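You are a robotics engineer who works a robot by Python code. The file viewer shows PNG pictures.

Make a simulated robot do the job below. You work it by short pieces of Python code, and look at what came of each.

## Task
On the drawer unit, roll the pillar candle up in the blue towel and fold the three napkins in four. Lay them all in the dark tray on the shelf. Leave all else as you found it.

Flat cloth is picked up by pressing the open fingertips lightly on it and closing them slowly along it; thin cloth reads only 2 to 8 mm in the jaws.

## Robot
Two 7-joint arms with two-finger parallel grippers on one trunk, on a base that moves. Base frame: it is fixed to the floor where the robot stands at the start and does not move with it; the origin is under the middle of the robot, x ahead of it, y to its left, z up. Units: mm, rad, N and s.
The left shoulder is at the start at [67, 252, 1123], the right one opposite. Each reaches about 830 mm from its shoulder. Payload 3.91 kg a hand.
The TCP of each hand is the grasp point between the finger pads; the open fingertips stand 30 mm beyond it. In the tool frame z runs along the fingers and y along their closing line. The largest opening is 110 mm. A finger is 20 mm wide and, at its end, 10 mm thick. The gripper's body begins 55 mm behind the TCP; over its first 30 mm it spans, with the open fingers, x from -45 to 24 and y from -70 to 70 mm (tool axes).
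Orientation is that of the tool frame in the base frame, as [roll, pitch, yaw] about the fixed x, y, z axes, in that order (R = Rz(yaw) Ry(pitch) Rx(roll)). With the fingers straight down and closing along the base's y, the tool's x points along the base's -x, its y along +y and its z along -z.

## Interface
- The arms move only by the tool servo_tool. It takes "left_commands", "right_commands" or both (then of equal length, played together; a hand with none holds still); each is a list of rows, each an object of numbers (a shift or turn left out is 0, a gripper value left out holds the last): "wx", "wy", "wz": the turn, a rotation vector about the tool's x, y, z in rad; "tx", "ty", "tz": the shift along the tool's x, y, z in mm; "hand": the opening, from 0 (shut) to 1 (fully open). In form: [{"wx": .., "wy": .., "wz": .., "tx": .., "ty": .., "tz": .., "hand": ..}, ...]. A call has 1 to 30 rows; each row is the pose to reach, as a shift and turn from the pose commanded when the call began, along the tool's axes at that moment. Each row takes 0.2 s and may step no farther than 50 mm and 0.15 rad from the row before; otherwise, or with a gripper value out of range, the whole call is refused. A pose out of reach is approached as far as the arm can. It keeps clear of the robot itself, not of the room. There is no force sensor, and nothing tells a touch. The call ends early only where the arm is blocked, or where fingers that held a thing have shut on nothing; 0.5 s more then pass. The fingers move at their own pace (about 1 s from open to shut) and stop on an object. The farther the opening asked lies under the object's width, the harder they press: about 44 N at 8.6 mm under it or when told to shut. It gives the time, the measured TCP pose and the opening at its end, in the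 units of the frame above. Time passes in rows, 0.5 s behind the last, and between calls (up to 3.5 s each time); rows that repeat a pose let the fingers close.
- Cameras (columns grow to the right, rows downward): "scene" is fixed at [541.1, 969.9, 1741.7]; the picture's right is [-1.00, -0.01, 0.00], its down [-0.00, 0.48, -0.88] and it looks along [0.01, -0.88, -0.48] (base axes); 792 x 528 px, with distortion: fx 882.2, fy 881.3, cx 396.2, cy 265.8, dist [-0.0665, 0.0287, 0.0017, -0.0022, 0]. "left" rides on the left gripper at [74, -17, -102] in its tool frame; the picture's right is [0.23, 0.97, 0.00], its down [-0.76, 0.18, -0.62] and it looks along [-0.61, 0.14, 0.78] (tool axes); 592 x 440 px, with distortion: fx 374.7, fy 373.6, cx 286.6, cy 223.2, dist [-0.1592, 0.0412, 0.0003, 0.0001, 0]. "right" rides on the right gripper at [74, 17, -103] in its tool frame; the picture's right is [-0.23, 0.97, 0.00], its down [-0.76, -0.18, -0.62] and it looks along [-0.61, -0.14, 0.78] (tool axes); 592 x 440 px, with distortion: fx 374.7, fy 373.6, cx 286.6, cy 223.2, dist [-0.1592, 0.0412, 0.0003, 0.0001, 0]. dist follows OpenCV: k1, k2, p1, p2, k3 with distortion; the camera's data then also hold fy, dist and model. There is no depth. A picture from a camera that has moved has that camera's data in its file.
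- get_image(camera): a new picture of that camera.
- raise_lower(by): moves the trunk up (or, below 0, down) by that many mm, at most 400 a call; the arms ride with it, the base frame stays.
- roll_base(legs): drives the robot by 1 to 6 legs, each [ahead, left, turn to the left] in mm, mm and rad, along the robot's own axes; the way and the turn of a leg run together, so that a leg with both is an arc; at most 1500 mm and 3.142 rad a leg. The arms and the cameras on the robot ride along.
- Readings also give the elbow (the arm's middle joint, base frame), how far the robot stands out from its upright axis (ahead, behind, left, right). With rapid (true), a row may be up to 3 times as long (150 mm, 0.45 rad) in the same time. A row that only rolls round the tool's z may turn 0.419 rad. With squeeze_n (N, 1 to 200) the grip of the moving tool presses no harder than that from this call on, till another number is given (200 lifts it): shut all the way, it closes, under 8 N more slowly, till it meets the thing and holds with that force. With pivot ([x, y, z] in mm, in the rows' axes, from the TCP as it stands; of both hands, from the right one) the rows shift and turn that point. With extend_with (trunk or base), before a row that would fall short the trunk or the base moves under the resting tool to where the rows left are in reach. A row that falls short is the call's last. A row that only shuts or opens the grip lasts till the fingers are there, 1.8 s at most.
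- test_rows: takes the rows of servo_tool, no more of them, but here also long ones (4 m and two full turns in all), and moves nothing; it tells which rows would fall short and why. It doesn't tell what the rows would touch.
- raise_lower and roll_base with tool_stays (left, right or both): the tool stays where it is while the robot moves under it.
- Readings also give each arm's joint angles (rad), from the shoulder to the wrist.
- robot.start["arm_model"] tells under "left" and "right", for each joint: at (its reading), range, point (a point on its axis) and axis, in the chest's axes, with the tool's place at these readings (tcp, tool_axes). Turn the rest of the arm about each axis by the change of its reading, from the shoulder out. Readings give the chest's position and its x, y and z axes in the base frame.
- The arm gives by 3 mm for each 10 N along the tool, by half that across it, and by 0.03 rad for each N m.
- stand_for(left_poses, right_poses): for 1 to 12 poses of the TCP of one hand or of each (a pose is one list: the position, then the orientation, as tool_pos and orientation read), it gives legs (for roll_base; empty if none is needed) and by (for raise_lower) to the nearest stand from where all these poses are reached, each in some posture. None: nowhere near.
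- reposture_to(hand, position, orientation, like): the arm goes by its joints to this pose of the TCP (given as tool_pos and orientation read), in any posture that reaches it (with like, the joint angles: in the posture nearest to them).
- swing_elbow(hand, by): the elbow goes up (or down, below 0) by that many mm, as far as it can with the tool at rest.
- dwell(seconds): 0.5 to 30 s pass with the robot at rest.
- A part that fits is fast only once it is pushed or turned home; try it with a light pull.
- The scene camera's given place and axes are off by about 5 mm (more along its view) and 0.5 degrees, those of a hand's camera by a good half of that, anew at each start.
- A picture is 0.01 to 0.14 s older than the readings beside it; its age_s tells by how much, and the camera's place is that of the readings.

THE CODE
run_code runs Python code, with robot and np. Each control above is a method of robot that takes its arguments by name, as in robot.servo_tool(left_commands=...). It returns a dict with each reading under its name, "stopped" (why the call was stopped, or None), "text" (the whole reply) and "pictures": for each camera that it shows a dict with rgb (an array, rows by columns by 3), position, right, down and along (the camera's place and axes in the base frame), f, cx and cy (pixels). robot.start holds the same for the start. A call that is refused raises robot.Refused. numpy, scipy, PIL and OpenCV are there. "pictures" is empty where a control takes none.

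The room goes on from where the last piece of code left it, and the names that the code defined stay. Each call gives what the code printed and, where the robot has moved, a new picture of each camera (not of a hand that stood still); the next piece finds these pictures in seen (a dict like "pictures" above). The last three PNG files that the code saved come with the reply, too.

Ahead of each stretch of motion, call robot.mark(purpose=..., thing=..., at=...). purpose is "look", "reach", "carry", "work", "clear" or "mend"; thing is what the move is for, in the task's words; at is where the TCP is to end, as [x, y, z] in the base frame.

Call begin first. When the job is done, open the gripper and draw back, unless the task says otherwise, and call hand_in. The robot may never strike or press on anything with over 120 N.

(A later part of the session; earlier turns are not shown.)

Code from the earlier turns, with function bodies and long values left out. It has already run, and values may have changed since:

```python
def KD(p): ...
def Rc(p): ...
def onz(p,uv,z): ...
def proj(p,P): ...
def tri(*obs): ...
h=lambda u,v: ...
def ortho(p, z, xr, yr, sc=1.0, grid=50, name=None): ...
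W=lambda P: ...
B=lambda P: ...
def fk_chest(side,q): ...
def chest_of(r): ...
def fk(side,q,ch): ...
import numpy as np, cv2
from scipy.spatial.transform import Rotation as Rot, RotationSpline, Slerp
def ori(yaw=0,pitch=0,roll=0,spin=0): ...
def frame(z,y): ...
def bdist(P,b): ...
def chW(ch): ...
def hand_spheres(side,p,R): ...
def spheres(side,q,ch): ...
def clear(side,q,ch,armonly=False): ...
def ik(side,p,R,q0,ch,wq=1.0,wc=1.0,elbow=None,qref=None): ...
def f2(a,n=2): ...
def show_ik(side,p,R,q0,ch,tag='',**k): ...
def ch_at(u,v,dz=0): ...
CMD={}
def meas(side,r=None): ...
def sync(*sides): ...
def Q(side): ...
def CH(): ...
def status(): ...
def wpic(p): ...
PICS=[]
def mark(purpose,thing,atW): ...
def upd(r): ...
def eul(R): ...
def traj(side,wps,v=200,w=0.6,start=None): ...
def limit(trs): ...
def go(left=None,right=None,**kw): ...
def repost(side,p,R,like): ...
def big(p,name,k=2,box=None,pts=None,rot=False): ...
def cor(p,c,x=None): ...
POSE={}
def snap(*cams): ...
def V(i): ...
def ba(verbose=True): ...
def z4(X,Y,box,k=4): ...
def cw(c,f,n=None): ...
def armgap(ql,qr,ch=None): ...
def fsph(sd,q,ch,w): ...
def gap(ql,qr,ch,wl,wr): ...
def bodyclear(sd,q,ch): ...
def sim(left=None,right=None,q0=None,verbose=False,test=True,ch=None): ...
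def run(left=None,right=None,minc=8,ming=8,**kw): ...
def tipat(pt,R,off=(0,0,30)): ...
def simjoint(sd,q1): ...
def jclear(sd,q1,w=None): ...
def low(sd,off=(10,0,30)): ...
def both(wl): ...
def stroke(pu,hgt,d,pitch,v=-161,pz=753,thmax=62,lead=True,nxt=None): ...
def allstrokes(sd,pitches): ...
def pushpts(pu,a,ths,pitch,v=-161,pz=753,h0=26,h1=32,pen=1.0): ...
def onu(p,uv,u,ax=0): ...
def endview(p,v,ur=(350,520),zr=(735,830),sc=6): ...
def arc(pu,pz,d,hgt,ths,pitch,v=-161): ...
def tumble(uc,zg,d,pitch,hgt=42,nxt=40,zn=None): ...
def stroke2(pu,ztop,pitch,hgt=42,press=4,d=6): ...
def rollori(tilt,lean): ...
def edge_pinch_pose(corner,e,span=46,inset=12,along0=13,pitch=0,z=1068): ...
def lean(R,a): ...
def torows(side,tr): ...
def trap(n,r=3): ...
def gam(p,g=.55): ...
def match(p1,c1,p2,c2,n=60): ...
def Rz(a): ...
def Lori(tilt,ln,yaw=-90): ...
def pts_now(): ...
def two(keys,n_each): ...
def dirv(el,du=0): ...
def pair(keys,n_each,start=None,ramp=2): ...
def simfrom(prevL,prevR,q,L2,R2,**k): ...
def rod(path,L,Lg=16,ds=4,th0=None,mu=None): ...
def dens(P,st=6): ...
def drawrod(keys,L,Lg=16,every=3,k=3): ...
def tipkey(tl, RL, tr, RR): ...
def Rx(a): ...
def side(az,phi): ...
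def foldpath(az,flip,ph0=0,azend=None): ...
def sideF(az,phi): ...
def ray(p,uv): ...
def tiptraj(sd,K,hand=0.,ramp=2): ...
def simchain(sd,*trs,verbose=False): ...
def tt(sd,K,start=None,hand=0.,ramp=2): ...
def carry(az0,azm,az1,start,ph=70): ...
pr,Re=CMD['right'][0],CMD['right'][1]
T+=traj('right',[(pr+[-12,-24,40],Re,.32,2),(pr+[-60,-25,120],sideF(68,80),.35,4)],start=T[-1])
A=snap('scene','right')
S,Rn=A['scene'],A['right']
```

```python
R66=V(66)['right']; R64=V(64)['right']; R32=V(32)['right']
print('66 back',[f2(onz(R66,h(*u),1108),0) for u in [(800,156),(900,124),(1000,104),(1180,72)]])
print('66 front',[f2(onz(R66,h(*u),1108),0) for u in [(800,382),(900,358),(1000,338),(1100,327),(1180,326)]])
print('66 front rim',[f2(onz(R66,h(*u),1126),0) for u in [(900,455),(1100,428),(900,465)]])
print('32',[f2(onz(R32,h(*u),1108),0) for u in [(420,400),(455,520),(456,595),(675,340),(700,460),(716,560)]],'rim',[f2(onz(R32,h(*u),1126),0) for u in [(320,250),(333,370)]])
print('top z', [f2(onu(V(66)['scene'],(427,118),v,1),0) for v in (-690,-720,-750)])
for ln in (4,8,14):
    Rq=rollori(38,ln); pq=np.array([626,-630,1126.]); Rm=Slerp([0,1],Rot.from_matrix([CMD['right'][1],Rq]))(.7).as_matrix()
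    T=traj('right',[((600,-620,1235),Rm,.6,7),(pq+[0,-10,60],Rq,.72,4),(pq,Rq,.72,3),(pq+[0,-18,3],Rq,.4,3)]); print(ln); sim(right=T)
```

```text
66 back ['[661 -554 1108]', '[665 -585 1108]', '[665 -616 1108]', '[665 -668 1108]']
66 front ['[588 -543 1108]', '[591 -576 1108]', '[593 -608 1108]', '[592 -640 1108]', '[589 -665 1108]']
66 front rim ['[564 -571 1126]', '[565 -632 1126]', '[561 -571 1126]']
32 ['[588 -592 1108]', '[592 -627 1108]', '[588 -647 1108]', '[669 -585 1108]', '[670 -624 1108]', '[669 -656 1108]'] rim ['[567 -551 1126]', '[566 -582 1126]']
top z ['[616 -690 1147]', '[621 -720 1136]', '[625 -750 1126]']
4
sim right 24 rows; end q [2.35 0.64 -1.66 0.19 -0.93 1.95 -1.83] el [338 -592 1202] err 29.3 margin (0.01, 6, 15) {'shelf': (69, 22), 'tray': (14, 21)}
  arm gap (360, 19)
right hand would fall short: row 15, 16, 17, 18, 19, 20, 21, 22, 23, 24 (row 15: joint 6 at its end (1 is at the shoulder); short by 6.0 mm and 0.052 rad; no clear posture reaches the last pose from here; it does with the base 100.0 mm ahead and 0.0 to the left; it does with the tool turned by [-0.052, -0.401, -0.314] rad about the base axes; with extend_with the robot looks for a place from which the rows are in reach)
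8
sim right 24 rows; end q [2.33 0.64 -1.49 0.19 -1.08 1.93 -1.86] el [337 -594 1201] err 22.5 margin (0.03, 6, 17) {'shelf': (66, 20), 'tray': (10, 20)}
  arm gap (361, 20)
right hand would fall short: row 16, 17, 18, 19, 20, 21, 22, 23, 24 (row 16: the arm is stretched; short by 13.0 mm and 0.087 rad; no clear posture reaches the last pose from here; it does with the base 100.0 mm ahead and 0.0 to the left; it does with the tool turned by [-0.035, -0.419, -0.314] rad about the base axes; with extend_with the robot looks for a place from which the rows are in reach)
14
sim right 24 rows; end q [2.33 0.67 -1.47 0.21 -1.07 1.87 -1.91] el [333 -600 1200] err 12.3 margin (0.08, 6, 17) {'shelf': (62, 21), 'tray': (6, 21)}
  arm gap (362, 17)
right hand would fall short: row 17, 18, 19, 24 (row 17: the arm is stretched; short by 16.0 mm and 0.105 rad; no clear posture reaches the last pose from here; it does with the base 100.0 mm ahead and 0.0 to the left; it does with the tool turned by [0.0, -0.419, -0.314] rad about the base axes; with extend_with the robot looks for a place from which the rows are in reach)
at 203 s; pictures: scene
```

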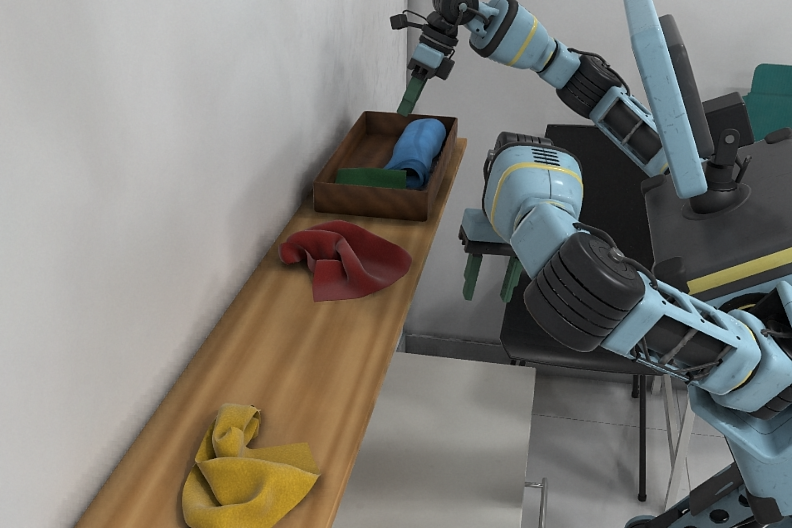

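```python
for tl,ln in ((10,8),(15,10),(5,10),(20,12)):
    Rq=rollori(tl,ln); pq=tipat((632,-612,1101),Rq); Rm=Slerp([0,1],Rot.from_matrix([CMD['right'][1],Rq]))(.75).as_matrix()
    Ru=rollori(tl,ln+6)
    T=traj('right',[(tipat((630,-600,1180),Rm),Rm,.7,9),(tipat((633,-612,1145),Ru),Ru,.75,3),(pq,Rq,.75,3),(pq+[0,-18,3],Rq,.4,3)]); print(tl,ln); sim(right=T)
```

```text
10 8
sim right 18 rows; end q [2.45 0.73 -1.70 0.66 -1.31 1.75 -1.61] el [313 -618 1222] err 0.1 margin (0.17, 6, 8) {'tray': (44, 15)}
  arm gap (365, 8)
15 10
sim right 18 rows; end q [2.42 0.76 -1.61 0.66 -1.29 1.75 -1.63] el [309 -626 1213] err 0.1 margin (0.2, 6, 8) {'tray': (37, 15)}
  arm gap (370, 8)
5 10
sim right 18 rows; end q [2.47 0.78 -1.70 0.82 -1.39 1.71 -1.52] el [302 -631 1221] err 0.1 margin (0.2, 6, 8) {'tray': (45, 14)}
  arm gap (368, 7)
20 12
sim right 18 rows; end q [2.38 0.79 -1.53 0.65 -1.27 1.75 -1.66] el [307 -633 1205] err 0.1 margin (0.22, 6, 8) {'tray': (29, 14)}
  arm gap (374, 0)
at 203 s; pictures: scene
```

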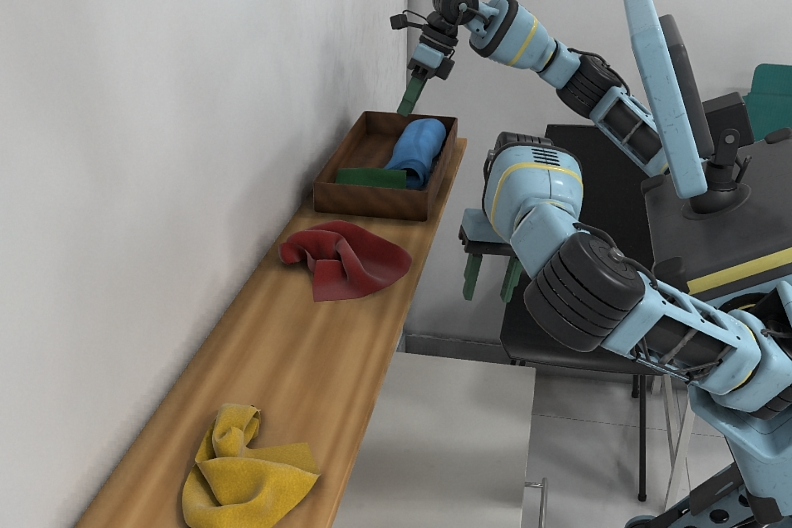

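```python
Rq=rollori(6,8); Ru=rollori(6,14); Rm=Slerp([0,1],Rot.from_matrix([CMD['right'][1],Ru]))(.8).as_matrix()
T=traj('right',[(tipat((630,-595,1185),Rm),Rm,.7,9),(tipat((631,-615,1160),Ru),Ru,.76,3)])
mark('reach','blue towel with the candle',tipat((632,-615,1100),Rq))
run(right=T)
A=snap('scene','right'); big(gam(A['right'],.6),'r.png',2)
```

```text
sim right 12 rows; end q [2.54 0.75 -1.65 0.81 -1.40 1.75 -1.50] el [298 -624 1243] err 0.1 margin (0.23, 6, 7) {}
  arm gap (373, 8)
t 206.1 stopped None chest [46 -167 1132] pitch 28.0
  left [425.5 -59.7 1129.3] z [0.17 -0.01 -0.99] y [0.93 0.34 0.16] w 46.9 dcmd [0.5 0.3 -0.7] 0.008 q [2.67 0.56 -1.66 1.95 1.97 -1.56 0.15] el [309 238 1291] {}
  right [623.9 -617.8 1189.4] z [0.24 0.10 -0.97] y [0.97 0.00 0.24] w 84.2 dcmd [0.1 0.3 0.5] 0.003 q [2.52 0.75 -1.58 0.80 -1.45 1.77 -1.50] el [301 -624 1238] {}
pics # 67
at 206 s; pictures: scene, right, r.png
```

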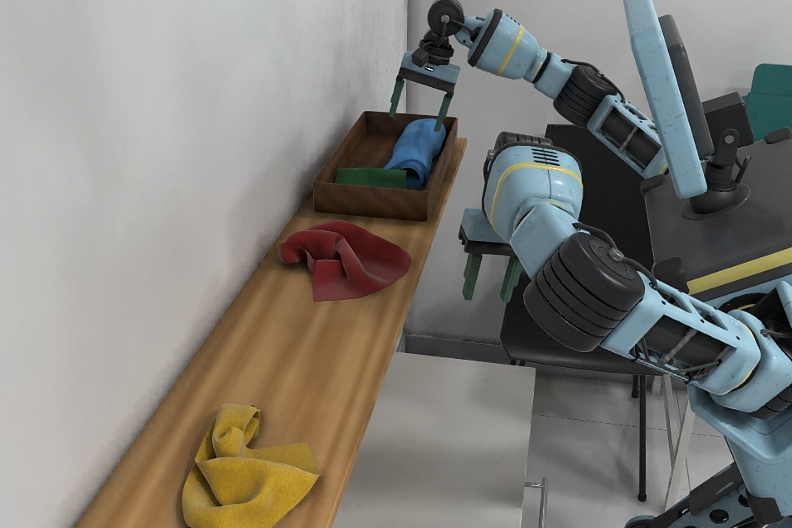

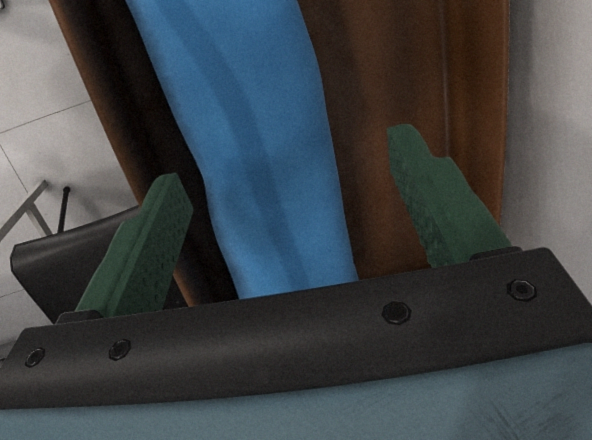

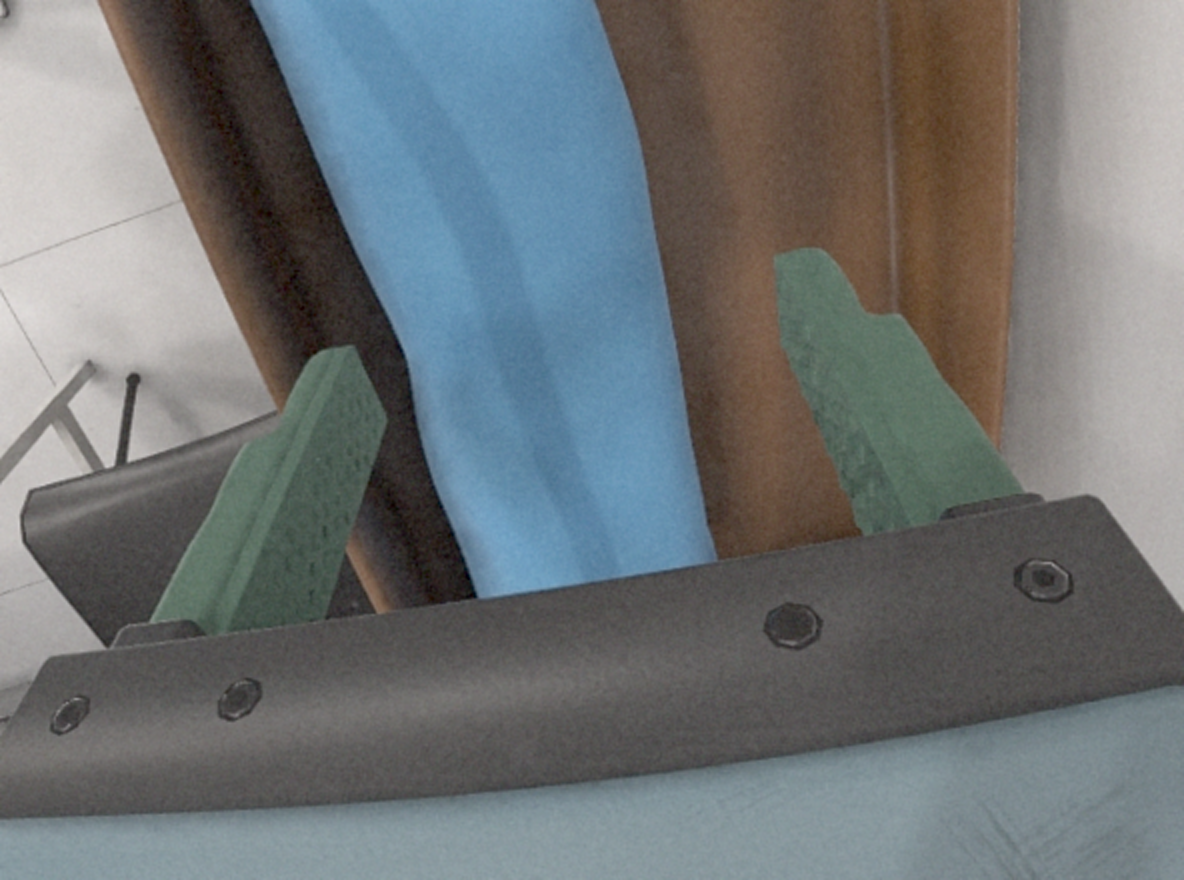

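```python
Rn=A['right']
print('front',[f2(onz(Rn,h(*u),1108),0) for u in [(300,110),(350,230),(405,350),(428,460),(478,597)]])
print('back',[f2(onz(Rn,h(*u),1108),0) for u in [(635,115),(655,230),(680,380),(716,560)]])
print('rim outer',[f2(onz(Rn,h(*u),1126),0) for u in [(98,0),(180,200),(275,405),(378,610)]],'inner',[f2(onz(Rn,h(*u),1126),0) for u in [(195,200),(290,400)]])
print('back rim',[f2(onz(Rn,h(*u),1126),0) for u in [(1018,0),(1002,440)]],'floor line',f2(onz(Rn,h(893,300),1077),0), 'visible floor end',f2(onz(Rn,h(800,545),1077),0))
```

```text
front ['[591 -563 1108]', '[592 -593 1108]', '[594 -628 1108]', '[589 -662 1108]', '[587 -717 1108]']
back ['[668 -585 1108]', '[668 -616 1108]', '[667 -662 1108]', '[669 -735 1108]']
rim outer ['[563 -530 1126]', '[562 -572 1126]', '[562 -624 1126]', '[561 -695 1126]'] inner ['[565 -573 1126]', '[566 -624 1126]']
back rim ['[768 -576 1126]', '[769 -711 1126]'] floor line [759 -674 1077] visible floor end [714 -772 1077]
at 206 s; pictures: none, as the robot has not moved
```

```python
T=traj('right',[(tipat((633,-618,1128),rollori(6,10)),rollori(6,10),.74,2),(tipat((632,-618,1098),Rq),Rq,.73,3),(tipat((627,-618,1098),Rq),Rq,.5,3),(None,None,.3,1)])
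run(right=T,squeeze_n=20,minc=0)
A=snap('scene','right'); big(gam(A['right'],.6),'r.png',2); big(gam(A['scene'],.7),'s.png',4,(290,40,500,240))
```

```text
sim right 9 rows; end q [2.45 0.78 -1.67 0.85 -1.38 1.74 -1.49] el [304 -631 1217] err 0.0 margin (0.23, 6, 1) {'tray': (44, 4)}
  arm gap (373, 1)
t 209.5 stopped None chest [46 -166 1132] pitch 28.0
  left [425.2 -59.5 1129.3] z [0.17 -0.01 -0.99] y [0.93 0.34 0.16] w 46.9 dcmd [0.2 0.5 -0.7] 0.008 q [2.67 0.56 -1.67 1.95 1.97 -1.56 0.15] el [309 238 1291] {}
  right [622.4 -620.5 1128.2] z [0.14 0.10 -0.99] y [0.99 0.00 0.14] w 52.1 dcmd [-0.4 0.6 0.7] 0.004 q [2.42 0.78 -1.59 0.84 -1.44 1.77 -1.48] el [306 -631 1212] {'tray': 45}
pics # 68
at 209 s; pictures: scene, right, r.png, s.png
```

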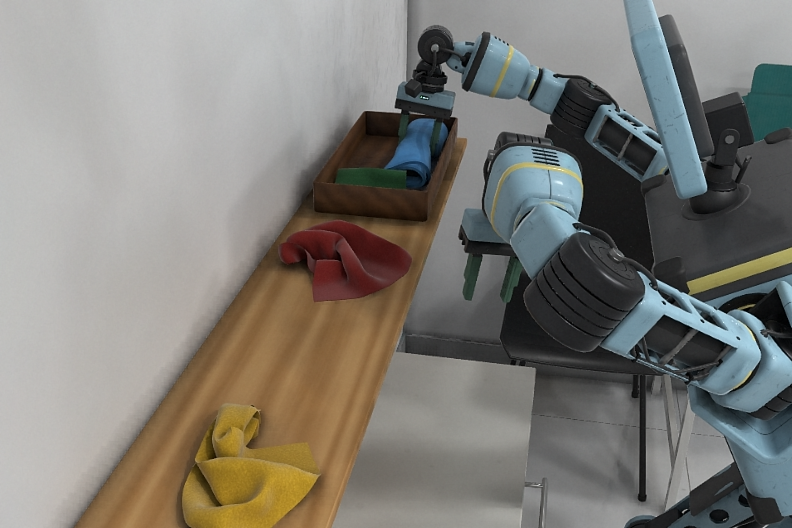

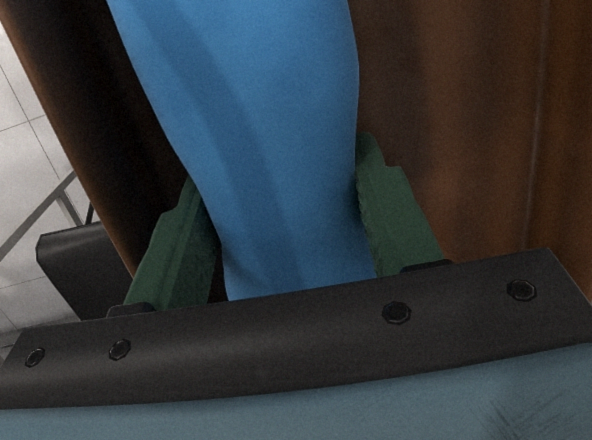

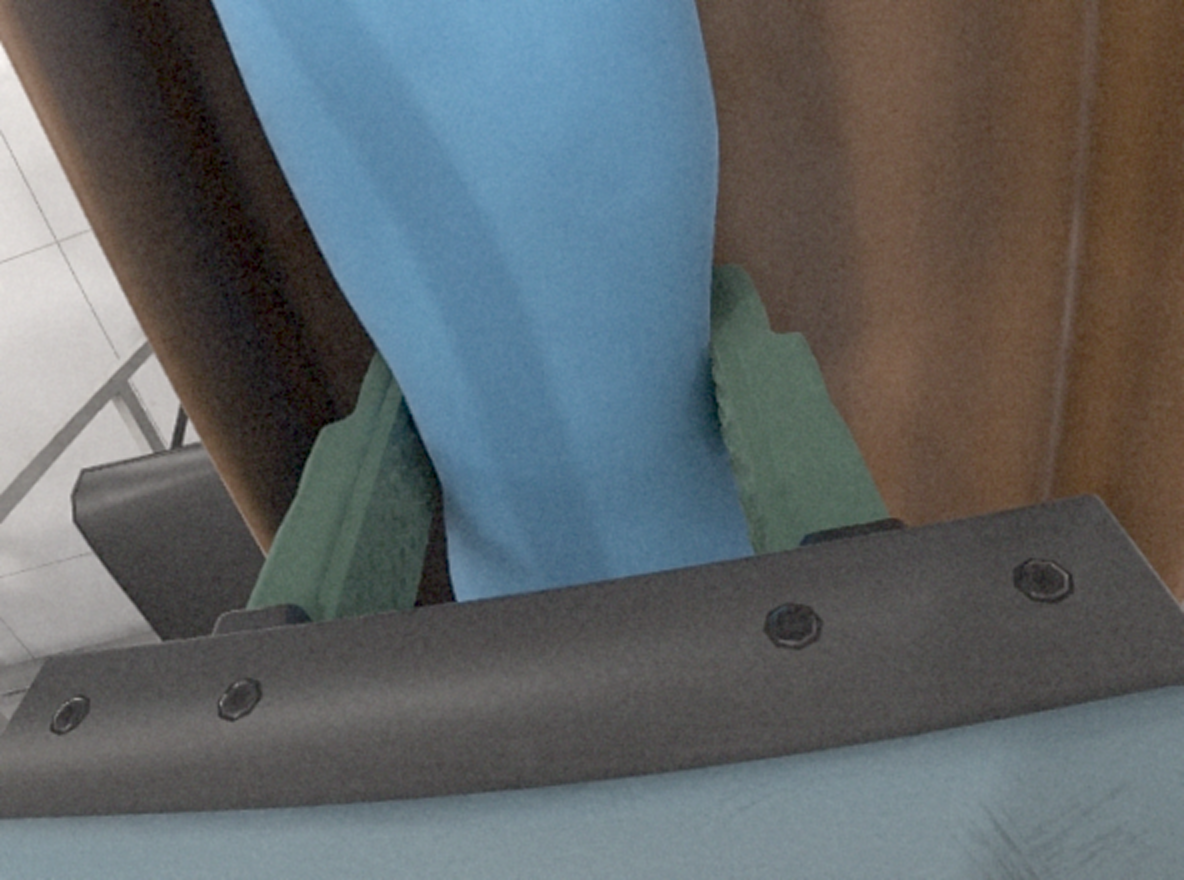

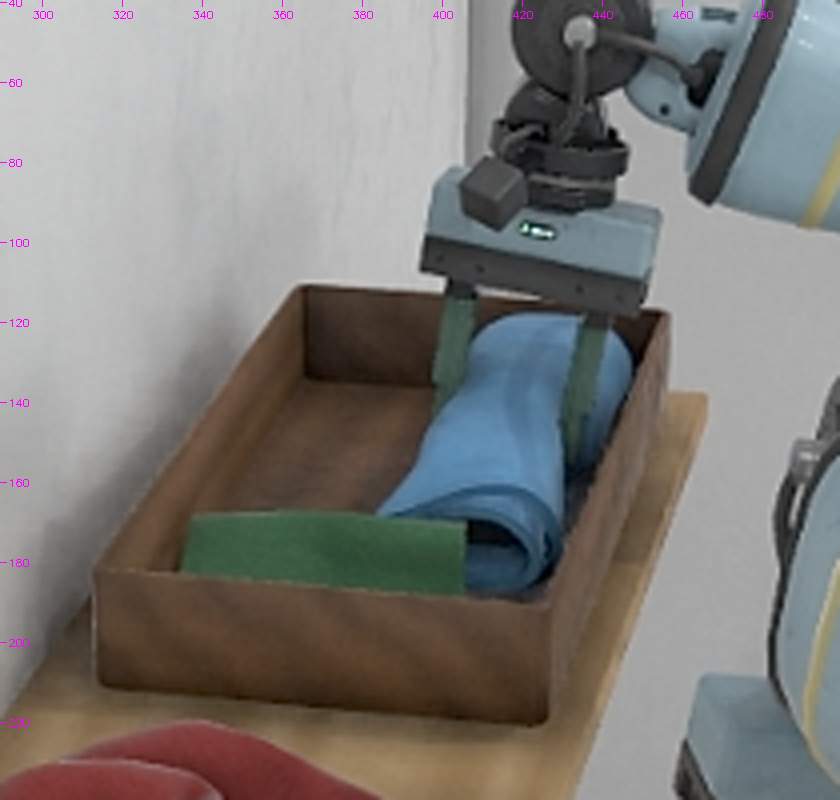

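```python
T=traj('right',[(CMD['right'][0]+[-1,-9,2],None,None,2),(CMD['right'][0]+[-2,-18,0.5],None,None,2)])
mark('carry','blue towel with the candle',T[-1][0])
go(right=T); status()
B0=A['scene']
A=snap('scene','right'); big(gam(A['scene'],.7),'s.png',4,(290,40,500,240))
def shift(a,b,box):
    f=lambda p:cv2.cvtColor(np.ascontiguousarray(p['rgb'][box[1]:box[3],box[0]:box[2]]),cv2.COLOR_RGB2GRAY).astype(np.float32)
    return np.round(cv2.phaseCorrelate(f(a),f(b))[0],2)
print('tray shift px',shift(B0,A['scene'],(305,186,440,222)),shift(B0,A['scene'],(345,100,392,150)))
```

```text
t 210.7 stopped None chest [46 -166 1132] pitch 28.0
  left [425.3 -59.3 1129.3] z [0.17 -0.01 -0.99] y [0.93 0.34 0.16] w 46.9 dcmd [0.3 0.7 -0.7] 0.008 q [2.67 0.56 -1.66 1.95 1.97 -1.56 0.15] el [309 238 1291] {}
  right [621.1 -637.8 1128.5] z [0.14 0.10 -0.99] y [0.99 0.00 0.14] w 52.1 dcmd [0.3 1.4 0.5] 0.002 q [2.42 0.78 -1.59 0.79 -1.45 1.77 -1.54] el [306 -631 1212] {'tray': 45}
pics # 69
tray shift px [ 0.6 -0.3] [-0.1  0. ]
at 211 s; pictures: scene, right, s.png
```

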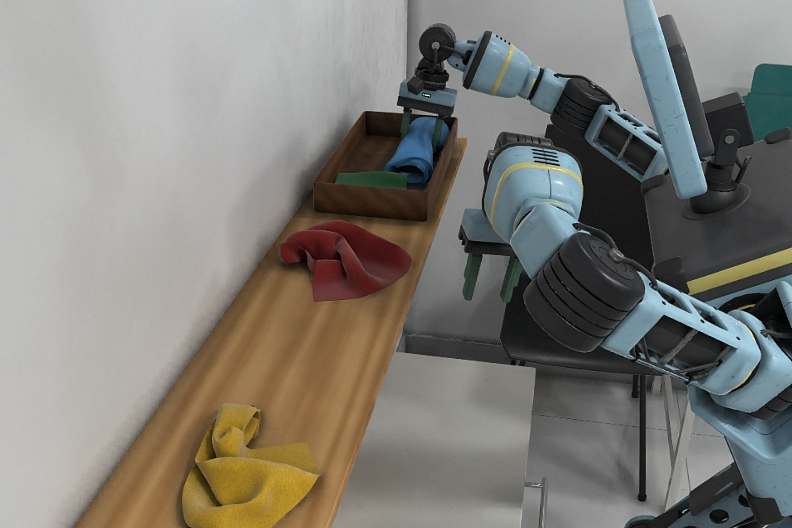

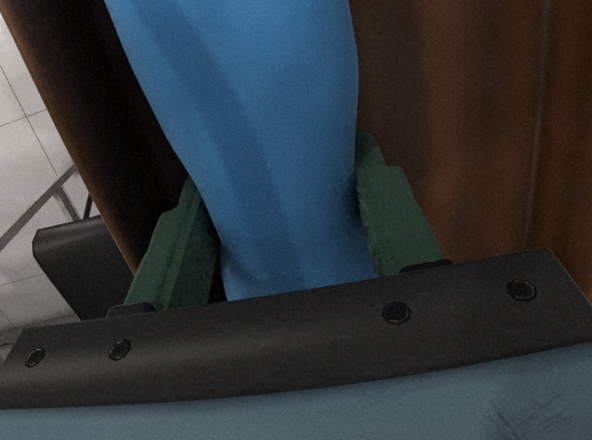

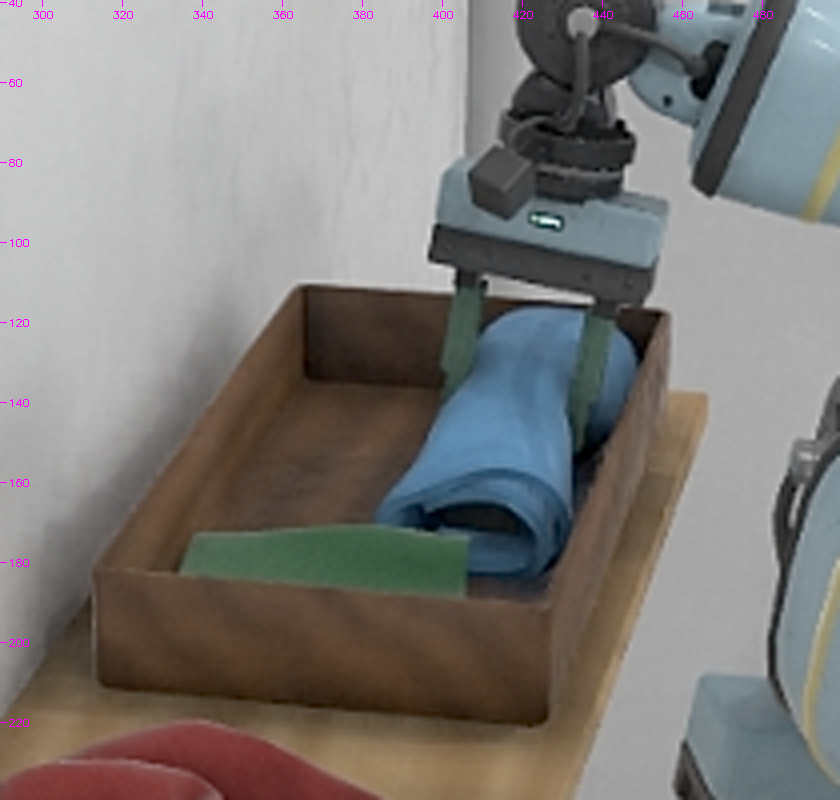

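```python
T=traj('right',[(CMD['right'][0]+[-2,-8,0],None,None,2)])
go(right=T); status()
A=snap('scene','right'); big(gam(A['scene'],.7),'s.png',4,(290,40,500,240))
print('tray shift px',shift(B0,A['scene'],(305,196,440,222)),shift(B0,A['scene'],(345,100,392,150)))
```

```text
t 211.4 stopped None chest [46 -166 1132] pitch 28.0
  left [425.4 -59.4 1129.2] z [0.17 -0.01 -0.99] y [0.93 0.34 0.16] w 46.9 dcmd [0.4 0.6 -0.8] 0.008 q [2.67 0.56 -1.66 1.95 1.97 -1.56 0.15] el [309 238 1291] {}
  right [619.0 -646.2 1128.4] z [0.14 0.10 -0.99] y [0.99 0.00 0.14] w 52.1 dcmd [0.2 1.0 0.4] 0.003 q [2.42 0.79 -1.59 0.78 -1.45 1.77 -1.56] el [304 -633 1212] {'tray': 45}
pics # 70
tray shift px [0.5 0.4] [-0.1  0. ]
at 211 s; pictures: scene, right, s.png
```

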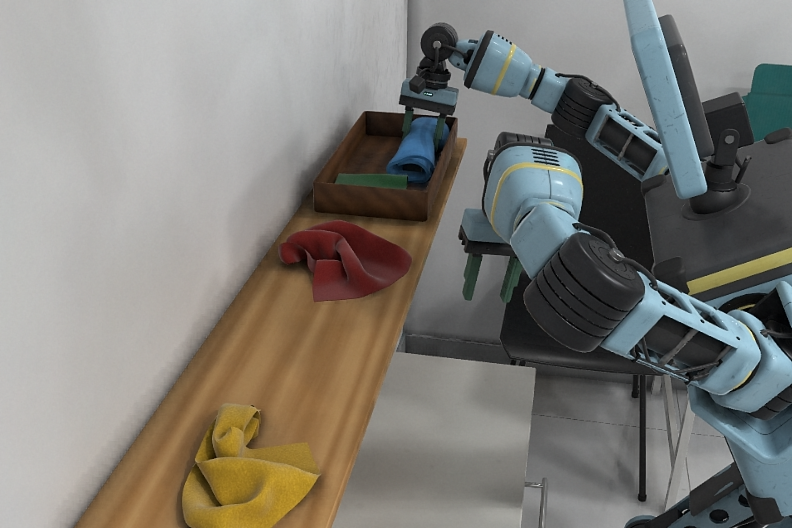

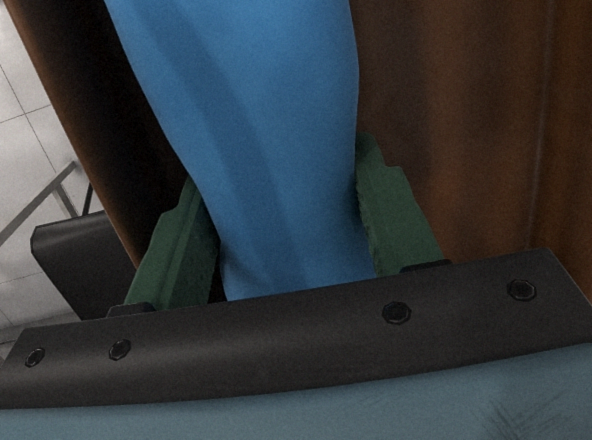

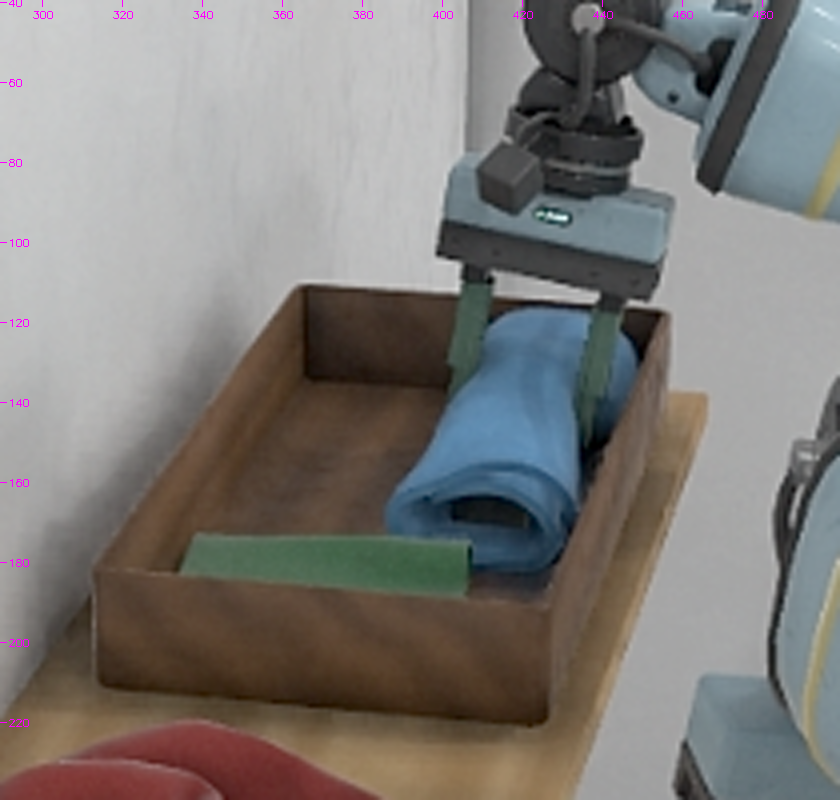

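```python
S=A['scene']
print(tri((V(54)['left'],h(1101,528)),(V(64)['right'],h(66,423)),(S,(314.5,301.5)))[:2])
a=ortho(gam(V(64)['right'],.6),1072,(560,780),(-200,0),3,20,'r.png'); b=ortho(gam(S,.7),1072,(560,780),(-200,0),3,20,'s.png')
```

```text
(array([ 684.5,  -53.4, 1066.4]), [3.6, 4.5, 1.3])
at 211 s; pictures: r.png, s.png
```

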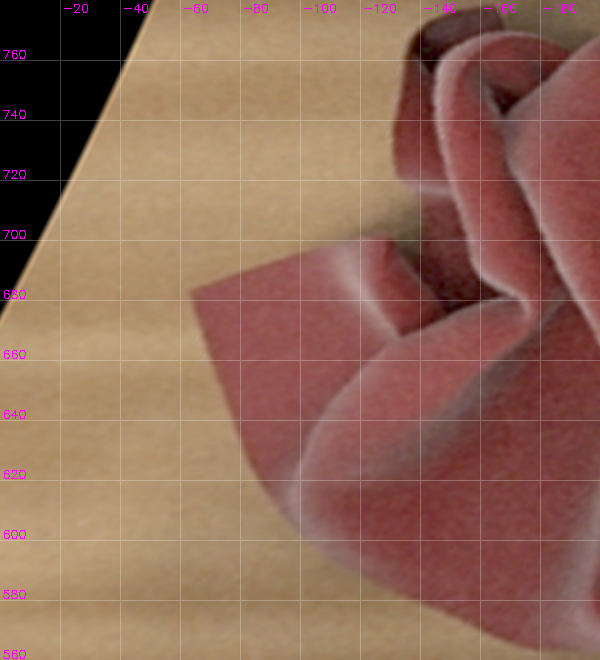

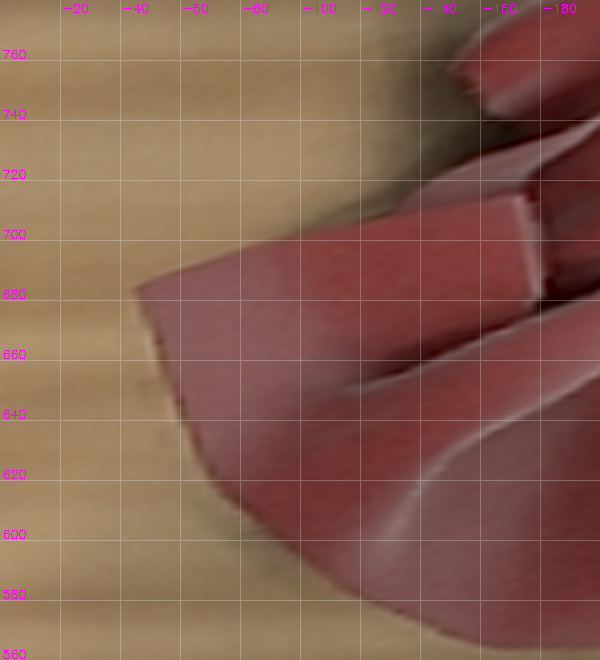

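```python
pr=CMD['right'][0]
Rr=[(pr+[2,0,0],Rq,.55),(pr+[4,0,0],Rq,.66),(pr+[4,0,2],Rq,.67)]
Rw=rollori(92,0)
Rr+=traj('right',[(pr+[2,0,62],rollori(8,12),.67,3),((520,-610,1195),rollori(25,12),.55,4),((420,-520,1100),rollori(60,6),.45,6),((400,-400,960),Rw,.42,6)],start=Rr[-1])
pp,Rp,ee=edge_pinch_pose((684,-46),(-0.93,-0.37))
print(pp)
L=traj('left',[((540,-66,1160),lean(Rp,8),.43,7),(pp+[0,0,40],Rp,.43,7)])
mark('reach','red napkin',pp)
run(L,Rr,squeeze_n=200)
A=snap(); big(gam(A['left'],.7),'l.png',2); big(gam(A['scene'],.7),'s.png',3,(250,60,520,330))
```

```text
[ 655.   -70.5 1098. ]
sim left 22 rows; end q [2.43 -0.15 -1.86 0.21 1.98 -1.85 -0.83] el [370 8 1230] err 2.3 margin (0.15, 6, 14) {'wall': (71, 13), 'body': (66, 21)}
sim right 22 rows; end q [1.88 1.33 -1.90 1.93 0.13 1.00 -2.14] el [167 -735 1094] err 0.1 margin (0.19, 6, 7) {'shelf': (59, 16), 'tray': (45, 1)}
  arm gap (370, 21)
t 218.2 stopped None chest [46 -166 1132] pitch 28.0
  left [652.8 -69.6 1136.4] z [0.00 -0.00 -1.00] y [0.93 0.37 0.00] w 46.9 dcmd [-2.2 0.9 -1.6] 0.005 q [2.31 -0.15 -0.83 0.25 0.94 -1.97 -0.83] el [374 13 1223] {}
  right [399.8 -399.2 960.0] z [0.00 1.00 0.03] y [1.00 -0.00 -0.01] w 45.9 dcmd [-0.2 0.8 0.0] 0.006 q [1.71 1.34 -1.70 1.94 0.07 0.99 -2.09] el [160 -736 1083] {}
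pics # 71
at 218 s; pictures: scene, right, left, l.png, s.png
```

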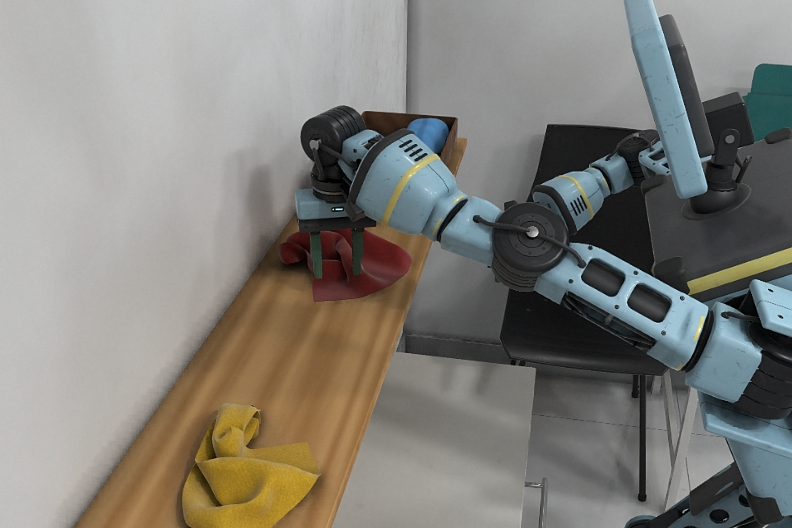

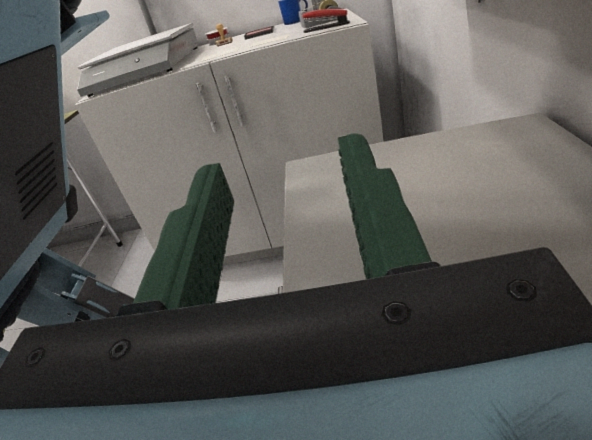

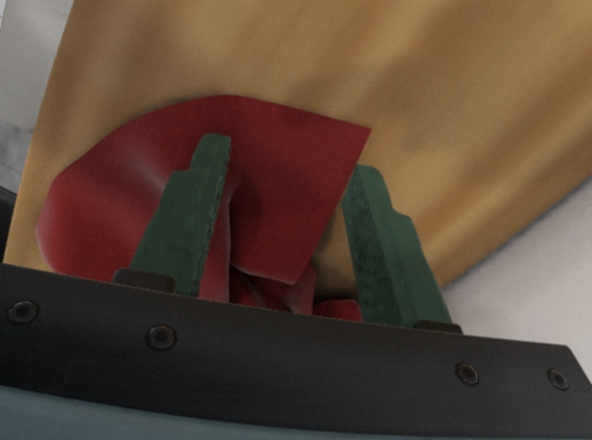

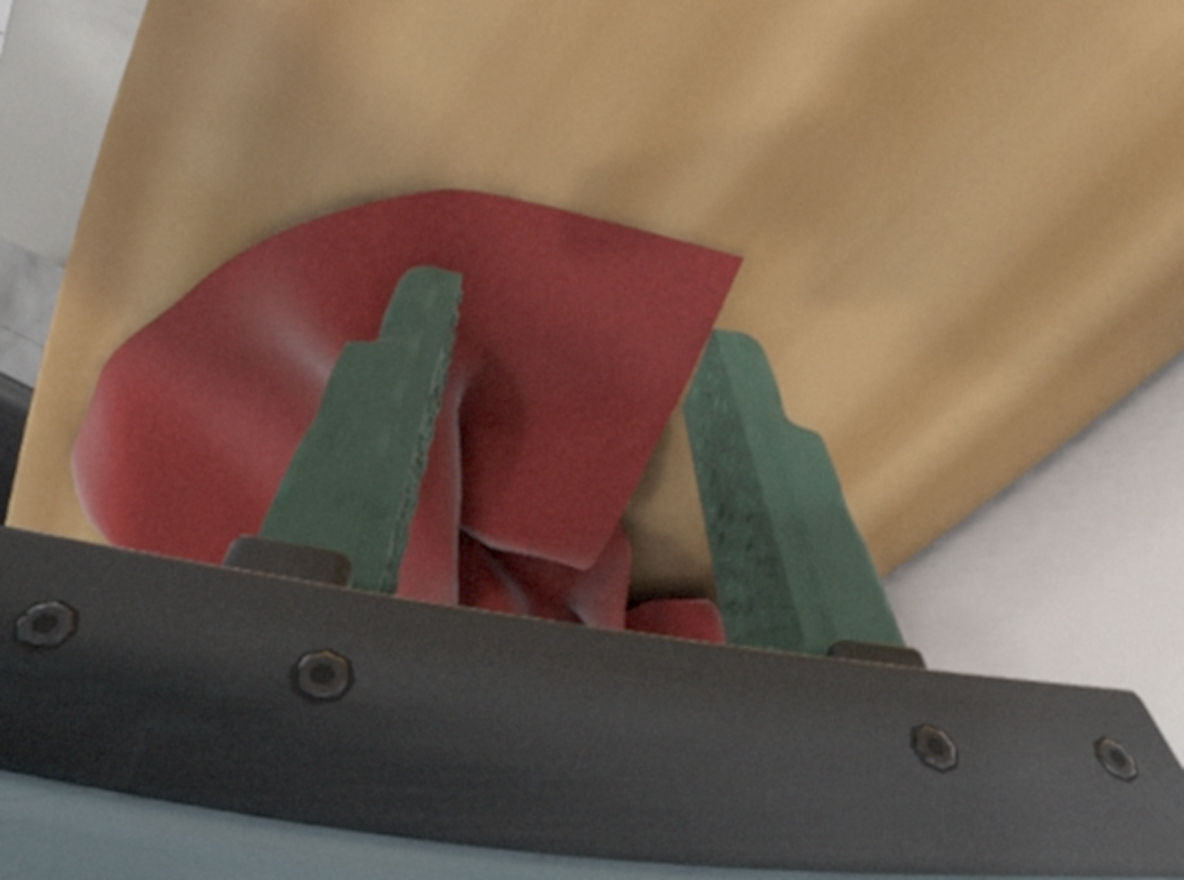

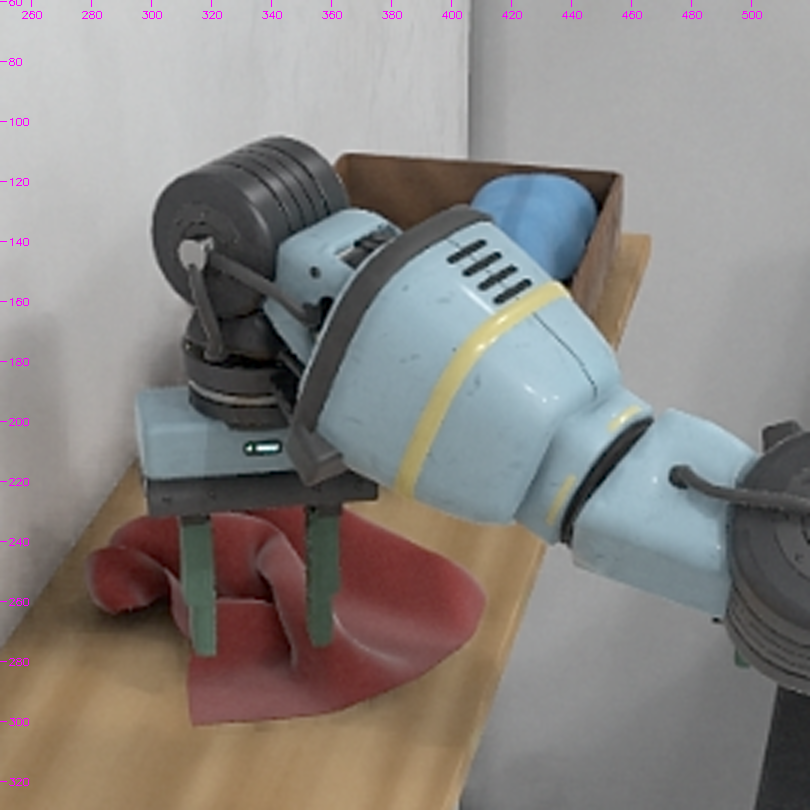

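```python
Lc=A['left']
c=onz(Lc,h(742,259),1071.5); e1=onz(Lc,h(520,201),1071.5); e2=onz(Lc,h(690,385),1071.5); print(f2(c,1),f2(e1,1),f2(e2,1),tri((Lc,h(742,259)),(A['scene'],(313,301.5)))[:2])
pp,Rp,ee=edge_pinch_pose(c[:2],(e1-c)[:2]); print(f2(pp,1),f2(ee))
def pinch_rows(pp,Rp,ee,sh=12):
    T=traj('left',[(pp+[0,0,12],Rp,.43,2),(pp,Rp,.43,2)])
    for hh in np.r_[np.linspace(.43,.2,6)[1:],.15,.1,0]:
        T.append((pp+ee*sh*(.43-hh)/.43,Rp,float(hh)))
    return T
T=pinch_rows(pp,Rp,ee); o=sim(left=T,verbose=True)
big(gam(Lc,.7),'l.png',4,(180,60,420,260),pts=[pp+Rp@np.array([x,y,26.5]) for x in (-10,10) for y in (-23.5,-33.5,23.5,33.5)])
```

```text
[681.1 -46.5 1071.5] [632.1 -64.1 1071.5] [694.0 -80.5 1071.5] (array([ 684.3,  -47.2, 1069.5]), [2.1, 2.1])
[651.3 -70.0 1098.0] [-0.94 -0.34 0.00]
0 left [652 -70 1122] [2.24 -0.10 -0.86 0.41 0.98 -2.00 -0.76] [383 31 1200] 0.5 {}
1 left [651 -70 1110] [2.20 -0.05 -0.92 0.52 1.06 -2.00 -0.72] [389 45 1186] 0.3 {}
2 left [651 -70 1102] [2.18 -0.03 -0.95 0.56 1.10 -1.99 -0.70] [390 51 1180] 0.1 {}
3 left [651 -70 1098] [2.18 -0.02 -0.99 0.58 1.13 -1.98 -0.69] [391 54 1178] 0.1 {}
4 left [650 -70 1098] [2.18 -0.01 -1.02 0.60 1.17 -1.97 -0.67] [391 57 1179] 0.1 {}
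5 left [649 -71 1098] [2.19 0.00 -1.05 0.61 1.21 -1.97 -0.66] [391 60 1180] 0.1 {}
6 left [648 -71 1098] [2.19 0.01 -1.09 0.63 1.24 -1.96 -0.64] [391 63 1181] 0.0 {}
7 left [646 -72 1098] [2.20 0.02 -1.12 0.64 1.28 -1.95 -0.63] [391 66 1182] 0.0 {}
8 left [645 -72 1098] [2.21 0.03 -1.15 0.65 1.32 -1.94 -0.62] [391 69 1184] 0.0 {}
9 left [644 -73 1098] [2.21 0.04 -1.19 0.67 1.36 -1.93 -0.61] [391 71 1185] 0.0 {}
10 left [643 -73 1098] [2.22 0.05 -1.22 0.68 1.39 -1.92 -0.60] [391 74 1187] 0.0 {}
11 left [640 -74 1098] [2.23 0.06 -1.25 0.71 1.43 -1.91 -0.58] [391 78 1189] 0.0 {}
sim left 12 rows; end q [2.23 0.06 -1.25 0.71 1.43 -1.91 -0.58] el [391 78 1189] err 0.5 margin (0.01, 6, 0) {'wall': (71, 0)}
  arm gap (344, 11)
at 218 s; pictures: scene, l.png
```

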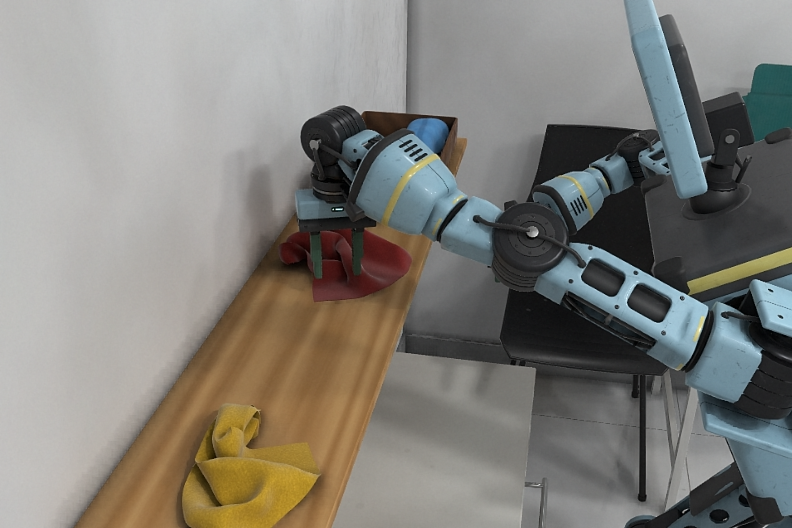

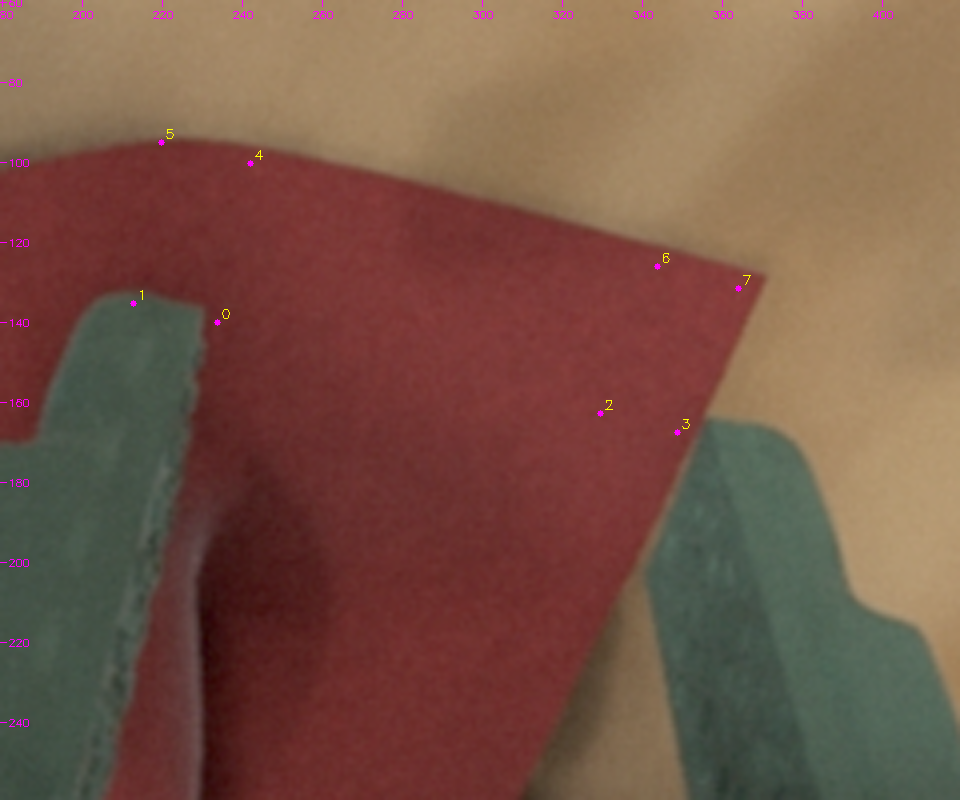

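```python
def pinch(pp,Rp,ee,sh=12):
    pp=pp.copy(); pp[2]-=1
    go(left=traj('left',[(pp+[0,0,12],Rp,.43,2),(pp,Rp,.43,2)]))
    for k in range(3):
        dz=meas('left')[0][2]-pp[2]; print('cmd tip',pp[2]-30,'dz %.1f'%dz)
        if dz>0.9: break
        pp[2]-=2; go(left=[(pp.copy(),Rp,.43)])
    T=[(pp+ee*sh*(.43-hh)/.43,Rp,float(hh)) for hh in np.r_[np.linspace(.43,.2,6)[1:],.15,.1,0]]; T.append(T[-1])
    go(left=T); status()
pinch(pp,Rp,ee)
A=snap('left','scene'); big(gam(A['left'],.7),'l.png',4,(180,40,420,260))
```

```text
cmd tip 1067.0 dz 1.5
t 221.2 stopped None chest [46 -167 1132] pitch 28.0
  left [640.0 -73.9 1098.7] z [0.01 0.00 -1.00] y [0.94 0.33 0.01] w 2.3 dcmd [-0.1 0.2 1.7] 0.007 q [2.15 0.02 -0.98 0.72 1.15 -2.01 -0.61] el [394 68 1167] {}
  right [399.9 -399.4 960.2] z [0.00 1.00 0.03] y [1.00 -0.00 -0.00] w 45.9 dcmd [-0.1 0.6 0.2] 0.006 q [1.71 1.35 -1.70 1.94 0.07 0.99 -2.08] el [161 -736 1083] {}
pics # 72
at 221 s; pictures: scene, left, l.png
```

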